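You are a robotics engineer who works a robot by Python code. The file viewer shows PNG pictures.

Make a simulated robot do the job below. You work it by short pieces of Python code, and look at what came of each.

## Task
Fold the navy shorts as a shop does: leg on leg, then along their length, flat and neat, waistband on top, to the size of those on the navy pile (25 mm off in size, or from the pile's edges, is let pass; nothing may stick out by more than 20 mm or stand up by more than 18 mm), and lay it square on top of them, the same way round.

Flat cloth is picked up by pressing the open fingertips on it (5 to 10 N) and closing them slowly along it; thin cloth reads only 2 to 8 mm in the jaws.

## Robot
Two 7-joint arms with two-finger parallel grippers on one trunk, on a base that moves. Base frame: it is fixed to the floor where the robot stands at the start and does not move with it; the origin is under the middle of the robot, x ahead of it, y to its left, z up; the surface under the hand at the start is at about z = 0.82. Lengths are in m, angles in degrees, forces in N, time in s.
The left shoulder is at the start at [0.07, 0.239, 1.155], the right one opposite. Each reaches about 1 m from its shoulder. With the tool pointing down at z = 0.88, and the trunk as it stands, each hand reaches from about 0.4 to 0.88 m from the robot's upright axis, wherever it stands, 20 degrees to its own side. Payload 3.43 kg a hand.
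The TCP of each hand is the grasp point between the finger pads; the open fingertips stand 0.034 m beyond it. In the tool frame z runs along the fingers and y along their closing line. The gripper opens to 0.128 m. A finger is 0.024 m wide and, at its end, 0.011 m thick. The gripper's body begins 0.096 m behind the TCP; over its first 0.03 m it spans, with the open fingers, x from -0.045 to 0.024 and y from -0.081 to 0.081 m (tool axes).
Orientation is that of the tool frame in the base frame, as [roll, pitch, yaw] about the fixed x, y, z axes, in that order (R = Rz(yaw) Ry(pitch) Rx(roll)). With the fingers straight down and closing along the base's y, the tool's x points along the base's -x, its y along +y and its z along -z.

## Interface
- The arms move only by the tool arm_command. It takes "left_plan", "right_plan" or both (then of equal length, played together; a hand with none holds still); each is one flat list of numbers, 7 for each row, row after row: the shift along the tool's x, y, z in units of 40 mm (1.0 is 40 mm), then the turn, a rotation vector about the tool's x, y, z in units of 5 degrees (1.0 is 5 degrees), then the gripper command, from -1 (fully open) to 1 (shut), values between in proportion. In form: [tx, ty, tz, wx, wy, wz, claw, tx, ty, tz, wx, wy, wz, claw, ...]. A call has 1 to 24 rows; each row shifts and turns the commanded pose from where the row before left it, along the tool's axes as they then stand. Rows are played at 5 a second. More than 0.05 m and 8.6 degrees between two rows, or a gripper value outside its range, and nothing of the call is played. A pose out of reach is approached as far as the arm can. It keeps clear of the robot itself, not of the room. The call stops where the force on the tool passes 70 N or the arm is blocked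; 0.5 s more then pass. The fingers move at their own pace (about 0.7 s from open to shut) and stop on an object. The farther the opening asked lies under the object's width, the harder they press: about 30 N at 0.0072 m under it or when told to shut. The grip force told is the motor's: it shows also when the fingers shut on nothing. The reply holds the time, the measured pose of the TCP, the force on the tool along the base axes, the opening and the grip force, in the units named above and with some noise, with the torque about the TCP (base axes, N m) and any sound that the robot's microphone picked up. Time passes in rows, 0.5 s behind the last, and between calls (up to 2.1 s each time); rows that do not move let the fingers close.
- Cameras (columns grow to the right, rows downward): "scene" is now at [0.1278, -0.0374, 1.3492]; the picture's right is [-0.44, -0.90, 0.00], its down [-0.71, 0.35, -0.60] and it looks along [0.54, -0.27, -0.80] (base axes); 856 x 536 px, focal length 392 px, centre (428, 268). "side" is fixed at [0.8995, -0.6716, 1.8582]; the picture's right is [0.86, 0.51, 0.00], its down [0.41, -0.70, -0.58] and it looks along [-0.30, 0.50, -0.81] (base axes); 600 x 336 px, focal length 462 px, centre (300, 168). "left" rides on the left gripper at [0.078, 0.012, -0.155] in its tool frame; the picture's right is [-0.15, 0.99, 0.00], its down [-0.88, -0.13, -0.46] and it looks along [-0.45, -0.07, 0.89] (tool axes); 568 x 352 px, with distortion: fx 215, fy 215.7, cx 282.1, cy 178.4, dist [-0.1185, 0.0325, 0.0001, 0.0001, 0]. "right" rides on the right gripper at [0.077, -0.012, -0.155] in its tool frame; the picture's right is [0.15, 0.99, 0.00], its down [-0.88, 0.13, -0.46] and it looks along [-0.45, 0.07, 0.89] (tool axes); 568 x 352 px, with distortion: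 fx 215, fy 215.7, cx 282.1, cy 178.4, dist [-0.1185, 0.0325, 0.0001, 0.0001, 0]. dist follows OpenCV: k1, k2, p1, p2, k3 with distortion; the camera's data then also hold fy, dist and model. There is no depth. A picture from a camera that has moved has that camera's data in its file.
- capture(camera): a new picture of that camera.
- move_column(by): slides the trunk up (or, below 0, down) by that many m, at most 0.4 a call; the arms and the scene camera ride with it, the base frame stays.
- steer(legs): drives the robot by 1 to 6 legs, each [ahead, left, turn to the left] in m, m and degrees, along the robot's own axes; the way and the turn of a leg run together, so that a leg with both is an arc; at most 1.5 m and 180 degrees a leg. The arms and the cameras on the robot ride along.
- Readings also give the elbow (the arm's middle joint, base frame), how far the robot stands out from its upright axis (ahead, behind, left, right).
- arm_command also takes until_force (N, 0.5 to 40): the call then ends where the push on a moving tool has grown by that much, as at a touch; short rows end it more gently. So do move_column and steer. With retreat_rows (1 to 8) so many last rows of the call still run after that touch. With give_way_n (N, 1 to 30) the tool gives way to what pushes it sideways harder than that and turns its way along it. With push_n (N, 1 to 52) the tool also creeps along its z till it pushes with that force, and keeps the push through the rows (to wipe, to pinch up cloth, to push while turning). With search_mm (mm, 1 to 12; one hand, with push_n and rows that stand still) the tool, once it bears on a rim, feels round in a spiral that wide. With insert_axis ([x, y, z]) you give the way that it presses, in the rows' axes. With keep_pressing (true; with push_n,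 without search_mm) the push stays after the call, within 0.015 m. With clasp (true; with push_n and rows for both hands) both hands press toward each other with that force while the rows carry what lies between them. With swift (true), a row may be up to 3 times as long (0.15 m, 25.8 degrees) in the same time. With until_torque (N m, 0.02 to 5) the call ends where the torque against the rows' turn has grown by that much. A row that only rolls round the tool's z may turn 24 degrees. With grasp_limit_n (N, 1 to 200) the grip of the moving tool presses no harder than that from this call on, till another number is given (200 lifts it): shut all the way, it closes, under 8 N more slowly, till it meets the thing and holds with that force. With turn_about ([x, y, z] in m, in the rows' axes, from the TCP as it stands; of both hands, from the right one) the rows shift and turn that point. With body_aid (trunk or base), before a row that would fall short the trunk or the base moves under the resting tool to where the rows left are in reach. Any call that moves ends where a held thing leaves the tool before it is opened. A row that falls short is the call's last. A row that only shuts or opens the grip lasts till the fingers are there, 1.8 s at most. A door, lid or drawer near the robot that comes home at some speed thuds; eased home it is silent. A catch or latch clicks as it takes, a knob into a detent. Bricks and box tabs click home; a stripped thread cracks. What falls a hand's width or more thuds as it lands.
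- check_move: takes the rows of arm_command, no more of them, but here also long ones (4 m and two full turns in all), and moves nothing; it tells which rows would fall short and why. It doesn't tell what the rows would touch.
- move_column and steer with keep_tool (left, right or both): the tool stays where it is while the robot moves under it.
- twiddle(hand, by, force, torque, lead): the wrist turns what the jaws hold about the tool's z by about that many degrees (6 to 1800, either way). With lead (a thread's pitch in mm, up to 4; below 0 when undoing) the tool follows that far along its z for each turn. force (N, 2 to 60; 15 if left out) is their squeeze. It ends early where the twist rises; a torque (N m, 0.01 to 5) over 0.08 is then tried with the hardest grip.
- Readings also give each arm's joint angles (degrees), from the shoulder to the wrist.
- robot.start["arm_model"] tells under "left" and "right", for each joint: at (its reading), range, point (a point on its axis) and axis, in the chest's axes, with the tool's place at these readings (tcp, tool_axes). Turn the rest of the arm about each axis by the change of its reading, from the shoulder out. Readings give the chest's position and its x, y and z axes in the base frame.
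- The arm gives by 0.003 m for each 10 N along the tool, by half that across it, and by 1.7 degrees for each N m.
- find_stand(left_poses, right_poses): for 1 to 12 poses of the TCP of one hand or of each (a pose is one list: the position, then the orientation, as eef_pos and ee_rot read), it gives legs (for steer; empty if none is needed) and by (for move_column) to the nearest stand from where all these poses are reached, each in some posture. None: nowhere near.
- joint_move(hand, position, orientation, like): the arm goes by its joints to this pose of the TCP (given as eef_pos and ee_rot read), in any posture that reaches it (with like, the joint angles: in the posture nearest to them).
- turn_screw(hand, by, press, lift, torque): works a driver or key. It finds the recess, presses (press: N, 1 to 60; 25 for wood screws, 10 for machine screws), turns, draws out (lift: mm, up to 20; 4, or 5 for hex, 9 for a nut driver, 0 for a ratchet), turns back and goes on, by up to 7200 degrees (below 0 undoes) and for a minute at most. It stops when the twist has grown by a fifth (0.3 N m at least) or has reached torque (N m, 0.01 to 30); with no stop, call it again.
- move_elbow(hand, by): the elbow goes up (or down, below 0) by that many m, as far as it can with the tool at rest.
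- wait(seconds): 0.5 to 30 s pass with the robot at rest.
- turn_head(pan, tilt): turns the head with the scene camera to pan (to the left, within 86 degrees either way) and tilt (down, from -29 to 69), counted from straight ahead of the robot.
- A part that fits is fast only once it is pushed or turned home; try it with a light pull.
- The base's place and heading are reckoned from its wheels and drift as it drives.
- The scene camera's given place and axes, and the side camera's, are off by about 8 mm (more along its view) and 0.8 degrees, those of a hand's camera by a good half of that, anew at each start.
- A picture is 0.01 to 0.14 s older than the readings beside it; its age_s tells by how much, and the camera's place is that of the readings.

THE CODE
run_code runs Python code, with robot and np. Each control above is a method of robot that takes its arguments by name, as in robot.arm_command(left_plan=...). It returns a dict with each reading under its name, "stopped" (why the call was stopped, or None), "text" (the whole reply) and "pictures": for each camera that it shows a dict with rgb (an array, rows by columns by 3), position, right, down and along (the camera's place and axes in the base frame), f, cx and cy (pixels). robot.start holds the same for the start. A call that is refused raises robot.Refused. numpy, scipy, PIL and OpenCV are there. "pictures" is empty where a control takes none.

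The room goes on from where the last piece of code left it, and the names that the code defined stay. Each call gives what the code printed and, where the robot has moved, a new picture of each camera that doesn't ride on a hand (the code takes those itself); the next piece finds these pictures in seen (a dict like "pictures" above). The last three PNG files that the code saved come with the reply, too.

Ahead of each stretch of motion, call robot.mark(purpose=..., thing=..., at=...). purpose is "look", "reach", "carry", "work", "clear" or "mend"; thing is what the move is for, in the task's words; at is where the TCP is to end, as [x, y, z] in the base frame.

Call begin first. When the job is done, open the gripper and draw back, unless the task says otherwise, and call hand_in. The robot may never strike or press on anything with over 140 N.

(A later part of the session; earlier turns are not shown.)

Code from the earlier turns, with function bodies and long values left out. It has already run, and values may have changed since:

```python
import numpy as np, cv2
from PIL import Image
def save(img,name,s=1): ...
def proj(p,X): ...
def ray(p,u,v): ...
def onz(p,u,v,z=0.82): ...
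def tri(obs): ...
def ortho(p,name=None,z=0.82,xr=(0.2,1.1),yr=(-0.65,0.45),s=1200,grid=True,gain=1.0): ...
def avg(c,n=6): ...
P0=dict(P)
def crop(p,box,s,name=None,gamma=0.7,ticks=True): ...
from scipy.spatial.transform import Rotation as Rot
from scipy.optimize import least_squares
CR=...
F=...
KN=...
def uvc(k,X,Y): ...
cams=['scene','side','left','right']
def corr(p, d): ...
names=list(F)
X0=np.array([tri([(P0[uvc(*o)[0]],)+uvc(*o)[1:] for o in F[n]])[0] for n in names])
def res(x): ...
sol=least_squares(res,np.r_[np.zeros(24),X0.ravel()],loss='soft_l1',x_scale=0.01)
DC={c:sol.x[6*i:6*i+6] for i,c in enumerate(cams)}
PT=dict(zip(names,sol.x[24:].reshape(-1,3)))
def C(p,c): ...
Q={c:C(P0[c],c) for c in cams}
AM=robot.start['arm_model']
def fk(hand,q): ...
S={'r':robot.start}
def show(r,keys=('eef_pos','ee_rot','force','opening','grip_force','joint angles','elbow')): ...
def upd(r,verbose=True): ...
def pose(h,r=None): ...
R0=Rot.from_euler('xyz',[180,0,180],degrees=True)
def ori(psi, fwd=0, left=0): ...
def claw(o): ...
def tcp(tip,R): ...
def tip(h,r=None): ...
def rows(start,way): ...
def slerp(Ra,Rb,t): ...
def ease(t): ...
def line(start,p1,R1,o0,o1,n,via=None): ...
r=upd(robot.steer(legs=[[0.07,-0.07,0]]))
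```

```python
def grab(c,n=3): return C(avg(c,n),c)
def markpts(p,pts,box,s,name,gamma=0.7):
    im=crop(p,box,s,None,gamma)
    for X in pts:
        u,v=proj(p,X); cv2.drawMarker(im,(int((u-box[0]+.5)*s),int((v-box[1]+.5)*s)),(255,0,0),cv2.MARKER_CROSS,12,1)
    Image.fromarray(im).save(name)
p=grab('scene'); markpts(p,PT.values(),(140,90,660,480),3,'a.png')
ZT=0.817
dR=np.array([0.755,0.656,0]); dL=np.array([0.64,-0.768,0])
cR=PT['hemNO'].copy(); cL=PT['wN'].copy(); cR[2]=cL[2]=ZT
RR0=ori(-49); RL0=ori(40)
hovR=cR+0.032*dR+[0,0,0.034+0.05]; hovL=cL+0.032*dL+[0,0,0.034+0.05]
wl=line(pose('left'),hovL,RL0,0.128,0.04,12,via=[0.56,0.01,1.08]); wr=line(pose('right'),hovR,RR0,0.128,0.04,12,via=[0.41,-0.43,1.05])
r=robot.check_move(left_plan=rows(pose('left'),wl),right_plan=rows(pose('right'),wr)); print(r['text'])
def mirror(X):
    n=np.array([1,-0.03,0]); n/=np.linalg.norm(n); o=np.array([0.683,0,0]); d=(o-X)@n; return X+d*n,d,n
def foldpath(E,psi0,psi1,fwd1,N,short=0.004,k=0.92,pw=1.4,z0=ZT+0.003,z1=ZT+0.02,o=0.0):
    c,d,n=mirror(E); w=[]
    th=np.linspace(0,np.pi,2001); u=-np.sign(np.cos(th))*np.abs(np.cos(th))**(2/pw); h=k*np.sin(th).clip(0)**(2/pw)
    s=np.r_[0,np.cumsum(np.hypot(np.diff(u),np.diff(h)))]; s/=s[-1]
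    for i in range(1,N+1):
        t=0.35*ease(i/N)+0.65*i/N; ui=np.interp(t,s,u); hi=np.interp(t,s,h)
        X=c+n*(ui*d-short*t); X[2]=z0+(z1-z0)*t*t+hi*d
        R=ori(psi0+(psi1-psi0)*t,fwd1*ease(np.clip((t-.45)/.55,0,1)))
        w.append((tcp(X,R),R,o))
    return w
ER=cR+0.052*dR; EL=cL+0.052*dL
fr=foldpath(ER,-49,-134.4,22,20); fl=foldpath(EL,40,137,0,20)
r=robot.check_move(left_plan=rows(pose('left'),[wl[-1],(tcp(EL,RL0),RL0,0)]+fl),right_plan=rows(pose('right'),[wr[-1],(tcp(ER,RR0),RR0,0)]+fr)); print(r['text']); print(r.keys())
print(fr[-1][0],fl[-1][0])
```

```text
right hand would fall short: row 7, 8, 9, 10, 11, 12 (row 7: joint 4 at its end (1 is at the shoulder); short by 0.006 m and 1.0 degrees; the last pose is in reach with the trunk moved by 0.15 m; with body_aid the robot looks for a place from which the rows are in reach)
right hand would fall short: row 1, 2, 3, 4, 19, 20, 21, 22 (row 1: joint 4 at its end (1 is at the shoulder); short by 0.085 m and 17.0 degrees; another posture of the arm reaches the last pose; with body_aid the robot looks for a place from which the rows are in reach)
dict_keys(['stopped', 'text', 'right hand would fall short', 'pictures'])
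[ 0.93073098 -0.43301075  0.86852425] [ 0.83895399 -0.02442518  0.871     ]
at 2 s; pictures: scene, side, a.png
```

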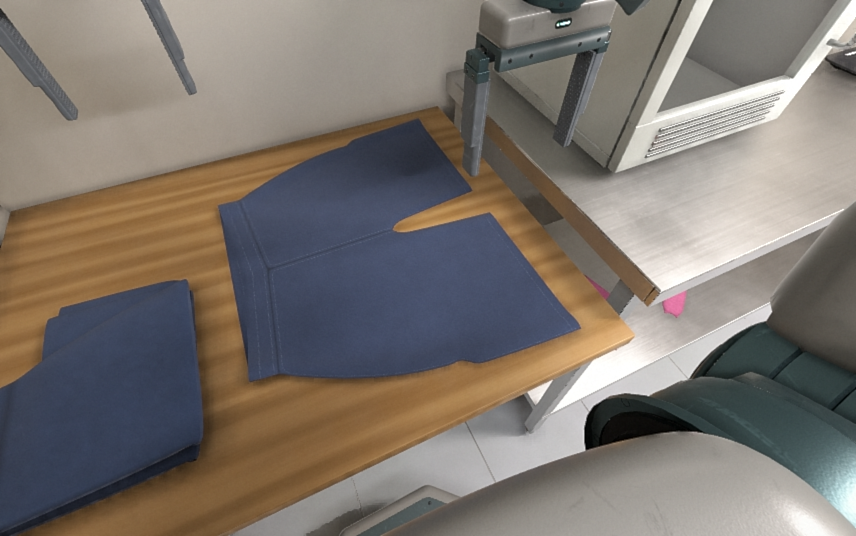

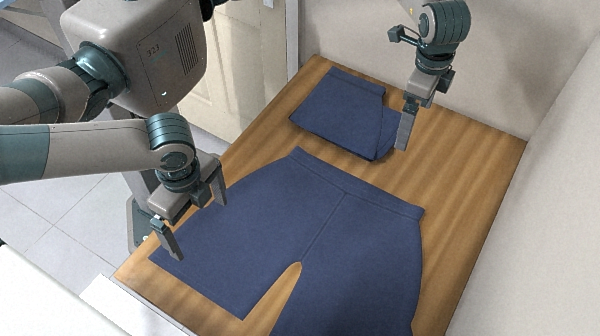

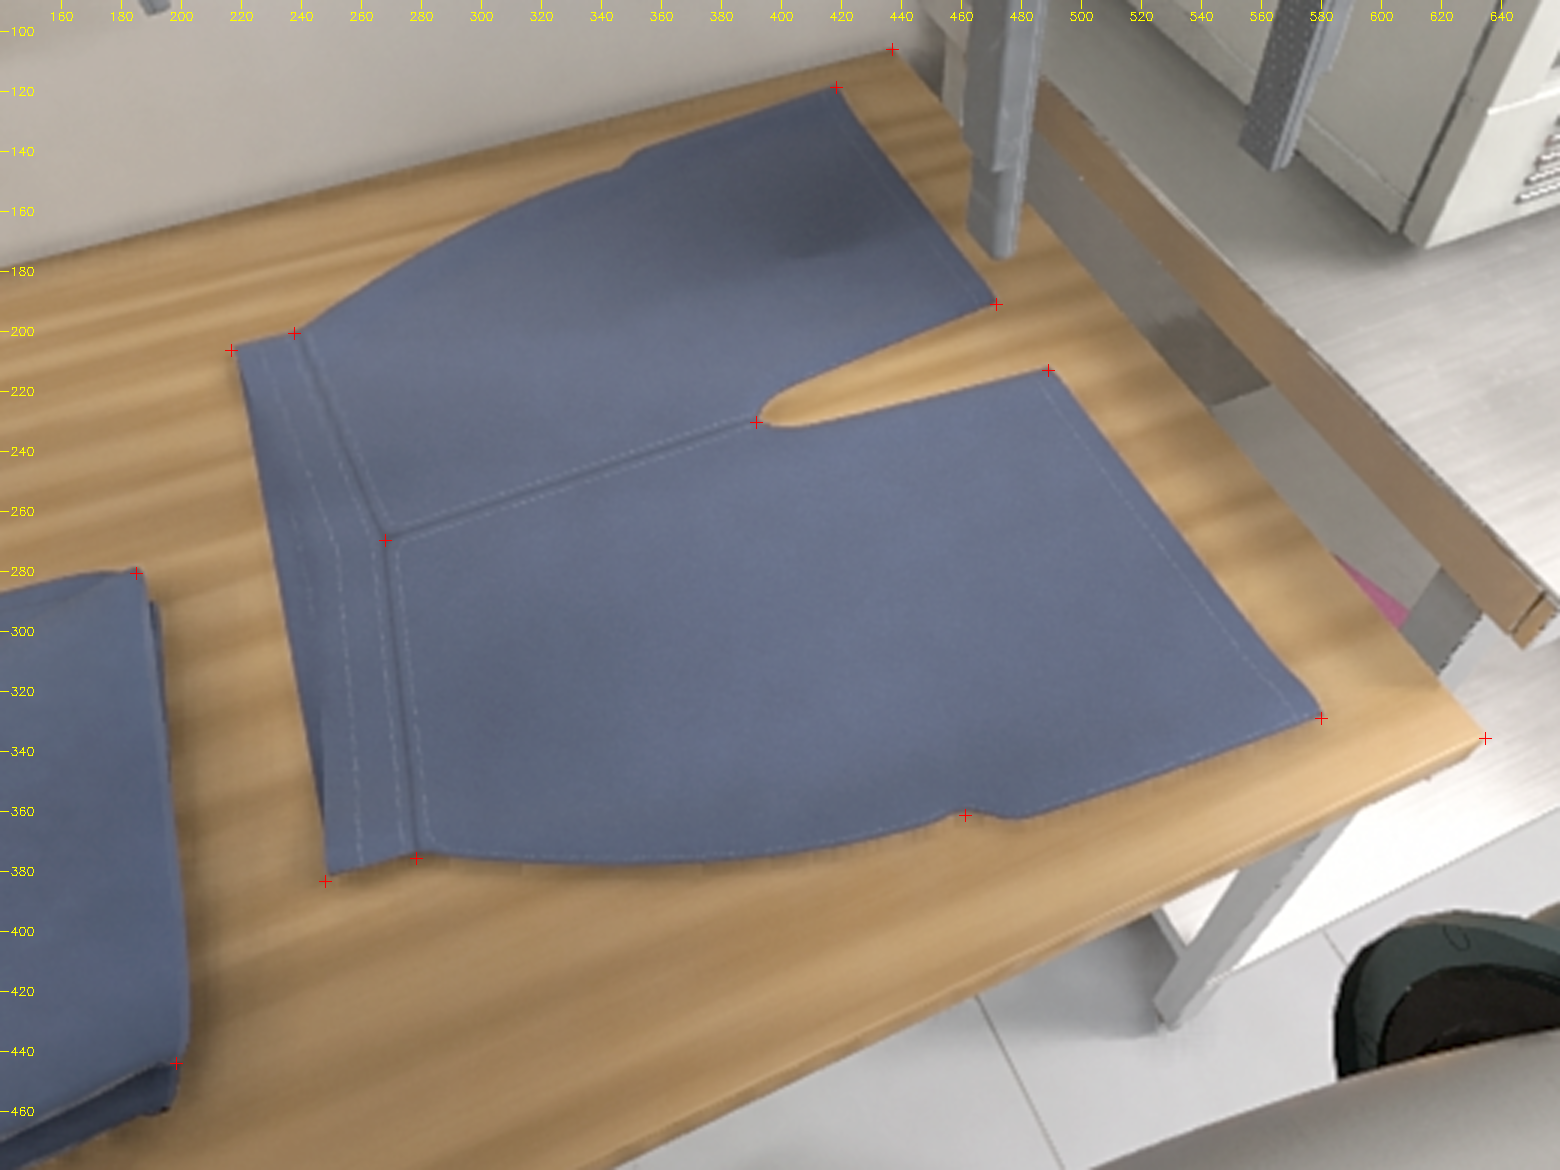

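```python
for q4 in [2,10,20,30,40,120,130,135,140,144]:
    q=list(AM['right']['at']); q[3]=q4
    _,_,pts,_=fk('right',q); print(q4,round(np.linalg.norm(pts[5]-pts[1]),4),end='; ')
print()
sh=np.array([0.0766+0.0654,-0.0721-0.238,1.155])
for dz in [0,0.08,0.12,0.15]:
    print(dz,[round(float(np.linalg.norm(p-R.apply([0,0,0.236])-sh-[0,0,dz])),3) for p,R,o in wr[5:]+[(tcp(cR+0.032*dR,RR0),RR0,0)]+fr[:5]+fr[-4:]])
```

```text
2 0.766; 10 0.7677; 20 0.7648; 30 0.7561; 40 0.7418; 120 0.4461; 130 0.3913; 135 0.363; 140 0.3342; 144 0.3109; 
0 [0.326, 0.309, 0.293, 0.281, 0.273, 0.268, 0.265, 0.273, 0.283, 0.294, 0.312, 0.337, 0.367, 0.682, 0.694, 0.705, 0.714]
0.08 [0.311, 0.298, 0.288, 0.282, 0.28, 0.28, 0.282, 0.303, 0.304, 0.307, 0.318, 0.335, 0.359, 0.685, 0.7, 0.715, 0.726]
0.12 [0.31, 0.3, 0.293, 0.291, 0.291, 0.295, 0.298, 0.324, 0.322, 0.322, 0.328, 0.341, 0.362, 0.69, 0.707, 0.723, 0.735]
0.15 [0.314, 0.305, 0.301, 0.301, 0.303, 0.308, 0.313, 0.343, 0.338, 0.335, 0.339, 0.349, 0.367, 0.695, 0.713, 0.73, 0.744]
at 2 s; pictures: none, as the robot has not moved
```

```python
r=upd(robot.move_column(by=0.16,keep_tool='both'))
wl=line(pose('left'),hovL,RL0,0.128,0.04,12,via=[0.56,0.01,1.05]); wr=line(pose('right'),hovR,RR0,0.128,0.04,12,via=[0.46,-0.43,0.97])
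r=robot.check_move(left_plan=rows(pose('left'),wl),right_plan=rows(pose('right'),wr)); print(r['text'])
fr=foldpath(ER,-49,-134.4,28,18); fl=foldpath(EL,40,137,15,18)
r=robot.check_move(left_plan=rows(pose('left'),[wl[3],wl[7],wl[-1],(tcp(EL,RL0),RL0,0)]+fl),right_plan=rows(pose('right'),[wr[3],wr[7],wr[-1],(tcp(ER,RR0),RR0,0)]+fr)); print(r['text'])
```

```text
t 5.3 stopped: None
  left {'eef_pos': [0.7885, 0.0195, 1.1238], 'ee_rot': [179.9, -0.1, 180.0], 'force': [0.7, 0.2, 0.0], 'opening': 0.128, 'grip_force': 0.2, 'joint angles': [97.9, 18.1, -96.7, 71.9, -81.7, 88.3, -126.8], 'elbow': [0.556, 0.271, 1.368]}
  right {'eef_pos': [0.5233, -0.401, 1.0823], 'ee_rot': [179.8, -0.1, 179.9], 'force': [0.6, -0.6, 0.2], 'opening': 0.128, 'grip_force': 0.1, 'joint angles': [-42.6, 129.1, 27.9, 130.8, -80.8, 56.1, -118.5], 'elbow': [0.354, -0.633, 1.503]}
  base [0.0693, -0.0668, -0.0] chest [0.0776, -0.0723, 1.3146] out [0.77, 0.3, 0.42, 0.65]
every row is in reach
right hand would fall short: row 4, 5, 17, 18, 19, 20, 21, 22 (row 4: joint 1, 4 at its end (1 is at the shoulder); short by 0.043 m and 0.0 degrees; another posture of the arm reaches the last pose; with body_aid the robot looks for a place from which the rows are in reach)
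at 5 s; pictures: scene, side
```

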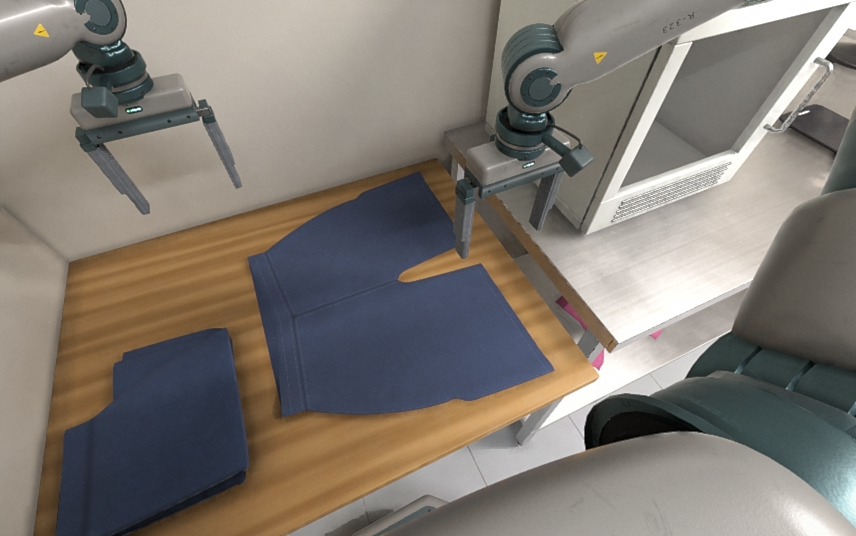

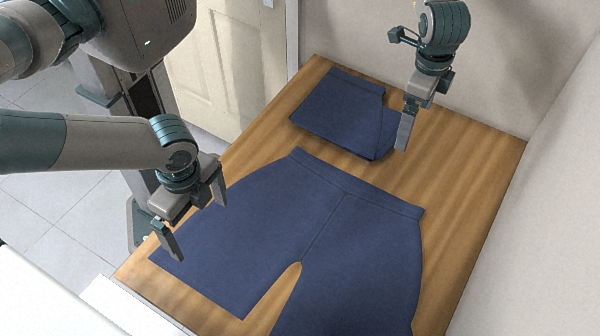

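```python
def chest(r=None):
    r=r or S['r']; return np.array(r['chest position']),np.array(r['chest axes']).T
def fkb(h,q,ch=None):
    c,A=ch or chest(); p,R,pts,ax=fk(h,q); return c+A@p,A@R,c+pts@A.T,ax@A.T
def swivel(h,pts):
    s,e,w=pts[1],pts[3],pts[5]; a=(w-s)/np.linalg.norm(w-s)
    up=np.array([0,0,1.])-a[2]*a; up/=np.linalg.norm(up); out=np.cross(up,a)*(1 if h=='left' else -1)
    return np.degrees(np.arctan2((e-s)@out,(e-s)@up))   # 0 = elbow up, 90 = out
def ik(h,p,R,q0,sw=None,ch=None,lim=True):
    rg=np.array(AM[h]['range'])
    def f(q):
        pp,RR,pts,_=fkb(h,q,ch)
        e=list((pp-p)*1000)+list(Rot.from_matrix(RR.T@R.as_matrix()).as_rotvec()*300)
        if sw is not None: e.append((swivel(h,pts)-sw)*2)
        return np.r_[e,(q-q0)*0.002]
    s=least_squares(f,np.clip(q0,rg[:,0]+.1,rg[:,1]-.1) if lim else q0,bounds=(rg[:,0],rg[:,1]) if lim else (-np.inf,np.inf),max_nfev=60)
    return s.x,np.linalg.norm(s.fun[:-7]),fkb(h,s.x,ch)[2]
np.set_printoptions(suppress=True,linewidth=200,precision=3)
q0=np.array(S['r']['right_joint angles']); print('swivel now',swivel('right',fkb('right',q0)[2]),swivel('left',fkb('left',S['r']['left_joint angles'])[2]))
path=[wr[3],wr[7],wr[-1],(tcp(ER,RR0),RR0,0)]+fr[1::2]
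for sw in [30,50,70,90]:
    q=q0.copy(); print('sw',sw)
    for p,R,o in path:
        q,e,pts=ik('right',p,R,q,sw,lim=False); print('  ',np.round(p,2),np.round(q),round(e,1),np.round(pts[3],2))
```

```text
swivel now 55.22998168967794 82.498122254881
sw 30
   [ 0.48 -0.42  1.02] [-42. 144.   5. 135. -93.  29. -94.] 0.0 [ 0.4  -0.56  1.55]
   [ 0.42 -0.43  0.95] [ -54.  136.    4.  140. -126.   34.  -50.] 0.0 [ 0.42 -0.6   1.47]
   [ 0.38 -0.43  0.9 ] [ -65.  131.    6.  143. -142.   42.  -26.] 0.0 [ 0.41 -0.63  1.4 ]
   [ 0.39 -0.42  0.85] [ -76.  134.   13.  136. -145.   42.  -22.] 0.0 [ 0.44 -0.62  1.36]
   [ 0.42 -0.42  0.91] [ -62.  137.    8.  139. -133.   37.  -21.] 0.0 [ 0.44 -0.6   1.43]
   [ 0.47 -0.42  0.98] [ -49.  141.    6.  136. -108.   30.  -32.] 0.0 [ 0.42 -0.58  1.51]
   [ 0.54 -0.42  1.04] [-41. 146.   7. 127. -74.  31. -52.] 0.0 [ 0.4  -0.55  1.56]
   [ 0.62 -0.42  1.1 ] [-41. 150.  11. 111. -51.  40. -62.] 0.0 [ 0.41 -0.52  1.58]
   [ 0.71 -0.43  1.1 ] [-48. 152.  16.  95. -45.  44. -60.] 0.0 [ 0.45 -0.5   1.55]
   [ 0.79 -0.43  1.05] [-59. 153.  19.  84. -49.  37. -48.] 0.0 [ 0.49 -0.49  1.49]
   [ 0.86 -0.43  0.99] [-69. 154.  22.  74. -56.  27. -34.] 0.0 [ 0.52 -0.48  1.42]
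   [ 0.9  -0.43  0.92] [-80. 156.  25.  62. -58.  21. -26.] 0.0 [ 0.54 -0.47  1.35]
   [ 0.93 -0.43  0.87] [-91. 159.  28.  48. -49.  21. -30.] 0.0 [ 0.55 -0.45  1.28]
sw 50
   [ 0.48 -0.42  1.02] [-47. 128.  20. 135. -95.  49. -96.] 0.0 [ 0.36 -0.64  1.48]
   [ 0.42 -0.43  0.95] [ -60.  120.   20.  140. -116.   52.  -65.] 0.0 [ 0.35 -0.67  1.4 ]
   [ 0.38 -0.43  0.9 ] [ -73.  115.   24.  143. -130.   56.  -45.] 0.0 [ 0.33 -0.69  1.34]
   [ 0.39 -0.42  0.85] [ -87.  119.   33.  136. -134.   55.  -42.] 0.0 [ 0.36 -0.68  1.3 ]
   [ 0.42 -0.42  0.91] [ -70.  121.   25.  139. -123.   53.  -39.] 0.0 [ 0.37 -0.67  1.37]
   [ 0.47 -0.42  0.98] [ -55.  126.   22.  136. -104.   49.  -40.] 0.0 [ 0.37 -0.65  1.44]
   [ 0.54 -0.42  1.04] [-47. 131.  23. 127. -84.  50. -46.] 0.0 [ 0.37 -0.63  1.49]
   [ 0.62 -0.42  1.1 ] [-47. 136.  28. 111. -68.  56. -50.] 0.0 [ 0.39 -0.6   1.51]
   [ 0.71 -0.43  1.1 ] [-55. 140.  34.  95. -64.  57. -48.] 0.0 [ 0.44 -0.57  1.49]
   [ 0.79 -0.43  1.05] [-65. 143.  39.  84. -71.  49. -37.] 0.0 [ 0.48 -0.55  1.44]
   [ 0.86 -0.43  0.99] [-76. 145.  42.  74. -79.  39. -25.] 0.0 [ 0.5  -0.54  1.38]
   [ 0.9  -0.43  0.92] [-86. 149.  46.  62. -82.  32. -17.] 0.0 [ 0.52 -0.51  1.32]
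   [ 0.93 -0.43  0.87] [-96. 154.  49.  48. -76.  29. -20.] 0.0 [ 0.53 -0.48  1.25]
sw 70
   [ 0.48 -0.42  1.02] [-65. 114.  47. 135. -97.  69. -99.] 0.0 [ 0.33 -0.69  1.38]
   [ 0.42 -0.43  0.95] [ -85.  107.   54.  140. -113.   70.  -74.] 0.0 [ 0.3  -0.71  1.31]
   [ 0.38 -0.43  0.9 ] [-112.  103.   73.  143. -125.   72.  -59.] 0.0 [ 0.26 -0.72  1.26]
   [ 0.39 -0.42  0.85] [-120.  109.   76.  136. -130.   70.  -57.] 0.0 [ 0.28 -0.71  1.22]
   [ 0.42 -0.42  0.91] [ -96.  109.   61.  139. -119.   70.  -50.] 0.0 [ 0.3  -0.71  1.28]
   [ 0.47 -0.42  0.98] [ -74.  112.   51.  136. -104.   69.  -46.] 0.0 [ 0.33 -0.7   1.34]
   [ 0.54 -0.42  1.04] [-63. 118.  49. 127. -90.  69. -45.] 0.0 [ 0.35 -0.68  1.4 ]
   [ 0.62 -0.42  1.1 ] [-61. 125.  53. 111. -79.  73. -45.] 0.0 [ 0.39 -0.65  1.43]
   [ 0.71 -0.43  1.1 ] [-68. 131.  59.  95. -79.  73. -42.] 0.0 [ 0.43 -0.61  1.41]
   [ 0.79 -0.43  1.05] [-77. 135.  63.  84. -86.  64. -34.] 0.0 [ 0.46 -0.59  1.37]
   [ 0.86 -0.43  0.99] [-87. 139.  66.  74. -95.  53. -24.] 0.0 [ 0.49 -0.57  1.32]
   [ 0.9  -0.43  0.92] [-96. 144.  69.  62. -99.  44. -18.] 0.0 [ 0.5  -0.54  1.27]
   [ 0.93 -0.43  0.87] [-103.  150.   71.   48.  -95.   38.  -18.] 0.0 [ 0.52 -0.5   1.22]
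sw 90
   [ 0.48 -0.42  1.02] [-107.  109.   99.  135.  -99.   88. -101.] 0.0 [ 0.31 -0.7   1.27]
   [ 0.42 -0.43  0.95] [-143.  107.  122.  140. -113.   88.  -83.] 0.0 [ 0.25 -0.71  1.21]
   [ 0.38 -0.43  0.9 ] [-172.  109.  142.  143. -124.   88.  -70.] 0.0 [ 0.19 -0.71  1.16]
   [ 0.39 -0.42  0.85] [-166.  113.  130.  136. -130.   85.  -70.] 0.0 [ 0.21 -0.7   1.14]
   [ 0.42 -0.42  0.91] [-148.  109.  122.  139. -119.   87.  -60.] 0.0 [ 0.25 -0.71  1.18]
   [ 0.47 -0.42  0.98] [-121.  109.  106.  136. -106.   88.  -51.] 0.0 [ 0.29 -0.71  1.24]
   [ 0.54 -0.42  1.04] [-98. 113.  94. 127. -95.  89. -46.] 0.0 [ 0.34 -0.69  1.29]
   [ 0.62 -0.42  1.1 ] [-87. 120.  89. 111. -88.  91. -43.] 0.0 [ 0.38 -0.67  1.33]
   [ 0.71 -0.43  1.1 ] [-88. 128.  89.  95. -91.  89. -40.] 0.0 [ 0.43 -0.63  1.33]
   [ 0.79 -0.43  1.05] [-94. 133.  91.  84. -99.  79. -34.] 0.0 [ 0.46 -0.6   1.29]
   [ 0.86 -0.43  0.99] [-101.  137.   92.   74. -108.   66.  -27.] 0.0 [ 0.47 -0.58  1.25]
   [ 0.9  -0.43  0.92] [-107.  143.   93.   62. -112.   55.  -22.] 0.0 [ 0.49 -0.54  1.21]
   [ 0.93 -0.43  0.87] [-111.  149.   94.   48. -111.   47.  -21.] 0.0 [ 0.5  -0.5   1.18]
at 5 s; pictures: none, as the robot has not moved
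```

```python
p2=grab('scene'); pr=grab('right'); pl=grab('left')
print('cab corner',tri([(Q['scene'],617,140),(Q['right'],96,158),(p,613,172),(p2,586,234)]))
for zz,xx in [(0.90,0.378),(0.95,0.42)]:
  for sw in [60,75,90]:
    tgt=np.array([xx,-0.43,zz])
    q1,e,pts=ik('right',tgt,RR0,np.array([80,70,-120,140,-120,70,-60.]),sw); print(tgt,sw,np.round(q1),round(e,2))
    for t in np.linspace(0,1,7):
        pp,RR,pts,_=fkb('right',q0+(q1-q0)*t); print('    tip',pp+RR[:,2]*0.034,'z',RR[:,2].round(2),'elb',pts[3].round(2),'wr',pts[5].round(2))
_=markpts(p2,[[0.54,-0.64,z] for z in np.arange(0.92,1.5,0.05)],(400,0,856,400),3,'a.png')
save(pr['rgb'],'b.png',2)
_=markpts(grab('side'),[[0.54,-0.64,z] for z in np.arange(0.92,1.5,0.05)],(0,100,300,336),4,'c.png',1.5)
```

```text
Traceback (most recent call last):
  File "code13", line 3, in <module>
    print('cab corner',tri([(Q['scene'],617,140),(Q['right'],96,158),(p,613,172),(p2,586,234)]))
                       ~~~^^^^^^^^^^^^^^^^^^^^^^^^^^^^^^^^^^^^^^^^^^^^^^^^^^^^^^^^^^^^^^^^^^^^^
  File "code2", line 25, in tri
    d=ray(p,u,v);M=np.eye(3)-np.outer(d,d);A+=M;b+=M@p['position']
  File "code2", line 14, in ray
    x=(u-p['cx'])/p['f']; y=(v-p['cy'])/p.get('fy',p['f'])
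         ~^^^^^^
IndexError: only integers, slices (`:`), ellipsis (`...`), numpy.newaxis (`None`) and integer or boolean arrays are valid indices
at 5 s; pictures: none, as the robot has not moved
```

```python
print('cab corner',tri([(Q['scene'],617,140),(Q['right'],96,158),(p2,586,234)]))
for zz,xx in [(0.90,0.378),(0.95,0.42)]:
  for sw in [60,75,90]:
    tgt=np.array([xx,-0.43,zz])
    q1,e,pts=ik('right',tgt,RR0,np.array([80,70,-120,140,-120,70,-60.]),sw); print(tgt,sw,np.round(q1),round(e,2))
    for t in np.linspace(0,1,7):
        pp,RR,pts,_=fkb('right',q0+(q1-q0)*t); print('    tip',pp+RR[:,2]*0.034,'z',RR[:,2].round(2),'elb',pts[3].round(2),'wr',pts[5].round(2))
_=markpts(p2,[[0.54,-0.64,z] for z in np.arange(0.92,1.5,0.05)],(400,0,856,400),3,'a.png')
save(pr['rgb'],'b.png',2)
_=markpts(grab('side'),[[0.54,-0.64,z] for z in np.arange(0.92,1.5,0.05)],(0,100,300,336),4,'c.png',1.5)
```

```text
cab corner (array([ 0.544, -0.645,  0.919]), [array([0. , 0.1]), array([-1.1,  0.4]), array([-0.6,  0.6])])
[ 0.378 -0.43   0.9  ] 60 [  94.   72. -138.  143. -127.   64.  -52.] 0.0
    tip [ 0.52  -0.4    1.051] z [ 0.  0. -1.] elb [ 0.35 -0.63  1.5 ] wr [ 0.52 -0.4   1.32]
    tip [ 0.478 -0.527  1.049] z [ 0.05 -0.08 -1.  ] elb [ 0.25 -0.68  1.5 ] wr [ 0.46 -0.5   1.32]
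    tip [ 0.419 -0.572  1.006] z [ 0.05 -0.05 -1.  ] elb [ 0.16 -0.72  1.45] wr [ 0.41 -0.56  1.28]
    tip [ 0.383 -0.543  0.943] z [ 0.03  0.05 -1.  ] elb [ 0.14 -0.74  1.37] wr [ 0.37 -0.56  1.21]
    tip [ 0.372 -0.478  0.893] z [ 0.01  0.13 -0.99] elb [ 0.16 -0.74  1.3 ] wr [ 0.37 -0.51  1.16]
    tip [ 0.372 -0.428  0.868] z [-0.01  0.13 -0.99] elb [ 0.23 -0.73  1.28] wr [ 0.38 -0.46  1.14]
    tip [ 0.378 -0.43   0.866] z [ 0.  0. -1.] elb [ 0.29 -0.71  1.3 ] wr [ 0.38 -0.43  1.14]
[ 0.378 -0.43   0.9  ] 75 [  49.   77.  -86.  143. -125.   76.  -62.] 0.0
    tip [ 0.52  -0.4    1.051] z [ 0.  0. -1.] elb [ 0.35 -0.63  1.5 ] wr [ 0.52 -0.4   1.32]
    tip [ 0.486 -0.503  1.046] z [ 0.03 -0.09 -1.  ] elb [ 0.27 -0.68  1.5 ] wr [ 0.48 -0.48  1.31]
    tip [ 0.438 -0.557  1.018] z [ 0.02 -0.11 -0.99] elb [ 0.21 -0.71  1.46] wr [ 0.43 -0.53  1.29]
    tip [ 0.397 -0.562  0.972] z [-0.01 -0.07 -1.  ] elb [ 0.17 -0.73  1.4 ] wr [ 0.4  -0.54  1.24]
    tip [ 0.375 -0.53   0.924] z [-0.02 -0.02 -1.  ] elb [ 0.16 -0.74  1.33] wr [ 0.38 -0.52  1.19]
    tip [ 0.371 -0.479  0.887] z [-0.02  0.01 -1.  ] elb [ 0.19 -0.74  1.27] wr [ 0.38 -0.48  1.16]
    tip [ 0.378 -0.43   0.866] z [ 0.  0. -1.] elb [ 0.24 -0.72  1.24] wr [ 0.38 -0.43  1.14]
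[ 0.378 -0.43   0.9  ] 90 [   8.   71.  -38.  143. -124.   88.  -70.] 0.0
    tip [ 0.52  -0.4    1.051] z [ 0.  0. -1.] elb [ 0.35 -0.63  1.5 ] wr [ 0.52 -0.4   1.32]
    tip [ 0.49  -0.479  1.038] z [ 0.01 -0.06 -1.  ] elb [ 0.29 -0.68  1.48] wr [ 0.49 -0.46  1.31]
    tip [ 0.451 -0.527  1.011] z [ 0.   -0.09 -1.  ] elb [ 0.24 -0.71  1.43] wr [ 0.45 -0.5   1.28]
    tip [ 0.414 -0.541  0.973] z [-0.02 -0.09 -1.  ] elb [ 0.2  -0.73  1.38] wr [ 0.42 -0.52  1.24]
    tip [ 0.389 -0.526  0.931] z [-0.03 -0.07 -1.  ] elb [ 0.17 -0.74  1.31] wr [ 0.4  -0.51  1.2 ]
    tip [ 0.377 -0.486  0.893] z [-0.03 -0.03 -1.  ] elb [ 0.17 -0.73  1.23] wr [ 0.38 -0.48  1.16]
    tip [ 0.378 -0.43   0.866] z [ 0.  0. -1.] elb [ 0.19 -0.71  1.16] wr [ 0.38 -0.43  1.14]
[ 0.42 -0.43  0.95] 60 [ 113.   68. -147.  141. -114.   62.  -56.] 1.65
    tip [ 0.52  -0.4    1.051] z [ 0.  0. -1.] elb [ 0.35 -0.63  1.5 ] wr [ 0.52 -0.4   1.32]
    tip [ 0.479 -0.525  1.057] z [ 0.06 -0.05 -1.  ] elb [ 0.23 -0.69  1.5 ] wr [ 0.46 -0.51  1.33]
    tip [ 0.427 -0.556  1.015] z [ 0.08  0.03 -1.  ] elb [ 0.15 -0.72  1.44] wr [ 0.41 -0.56  1.28]
    tip [ 0.406 -0.509  0.957] z [ 0.07  0.17 -0.98] elb [ 0.14 -0.74  1.35] wr [ 0.39 -0.55  1.22]
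    tip [ 0.406 -0.436  0.919] z [ 0.03  0.25 -0.97] elb [ 0.18 -0.74  1.29] wr [ 0.4  -0.5   1.18]
    tip [ 0.411 -0.396  0.906] z [-0.01  0.2  -0.98] elb [ 0.26 -0.72  1.29] wr [ 0.41 -0.45  1.17]
    tip [ 0.42  -0.43   0.916] z [-0. -0. -1.] elb [ 0.32 -0.7   1.36] wr [ 0.42 -0.43  1.19]
[ 0.42 -0.43  0.95] 75 [  83.   76. -111.  141. -113.   75.  -62.] 0.0
    tip [ 0.52  -0.4    1.051] z [ 0.  0. -1.] elb [ 0.35 -0.63  1.5 ] wr [ 0.52 -0.4   1.32]
    tip [ 0.485 -0.514  1.06 ] z [ 0.04 -0.08 -1.  ] elb [ 0.25 -0.68  1.51] wr [ 0.47 -0.49  1.33]
    tip [ 0.436 -0.562  1.035] z [ 0.04 -0.06 -1.  ] elb [ 0.18 -0.71  1.46] wr [ 0.42 -0.55  1.3 ]
    tip [ 0.404 -0.551  0.987] z [ 0.03  0.02 -1.  ] elb [ 0.14 -0.73  1.39] wr [ 0.4  -0.56  1.26]
    tip [ 0.397 -0.503  0.944] z [ 0.01  0.09 -1.  ] elb [ 0.16 -0.74  1.32] wr [ 0.39 -0.53  1.21]
    tip [ 0.405 -0.452  0.92 ] z [-0.01  0.1  -1.  ] elb [ 0.21 -0.73  1.28] wr [ 0.41 -0.48  1.19]
    tip [ 0.42  -0.43   0.916] z [ 0.  0. -1.] elb [ 0.28 -0.72  1.29] wr [ 0.42 -0.43  1.19]
[ 0.42 -0.43  0.95] 90 [  35.   74.  -55.  141. -113.   88.  -68.] 0.0
    tip [ 0.52  -0.4    1.051] z [ 0.  0. -1.] elb [ 0.35 -0.63  1.5 ] wr [ 0.52 -0.4   1.32]
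    tip [ 0.492 -0.488  1.053] z [ 0.02 -0.07 -1.  ] elb [ 0.28 -0.68  1.49] wr [ 0.49 -0.47  1.32]
    tip [ 0.453 -0.537  1.035] z [ 0.01 -0.09 -1.  ] elb [ 0.22 -0.71  1.45] wr [ 0.45 -0.51  1.3 ]
    tip [ 0.421 -0.546  1.001] z [-0.   -0.06 -1.  ] elb [ 0.18 -0.73  1.39] wr [ 0.42 -0.53  1.27]
    tip [ 0.405 -0.524  0.964] z [-0.02 -0.02 -1.  ] elb [ 0.17 -0.74  1.32] wr [ 0.41 -0.52  1.23]
    tip [ 0.406 -0.481  0.933] z [-0.02  0.   -1.  ] elb [ 0.19 -0.73  1.26] wr [ 0.41 -0.48  1.2 ]
    tip [ 0.42  -0.43   0.916] z [ 0.  0. -1.] elb [ 0.24 -0.72  1.21] wr [ 0.42 -0.43  1.19]
at 5 s; pictures: a.png, b.png, c.png
```

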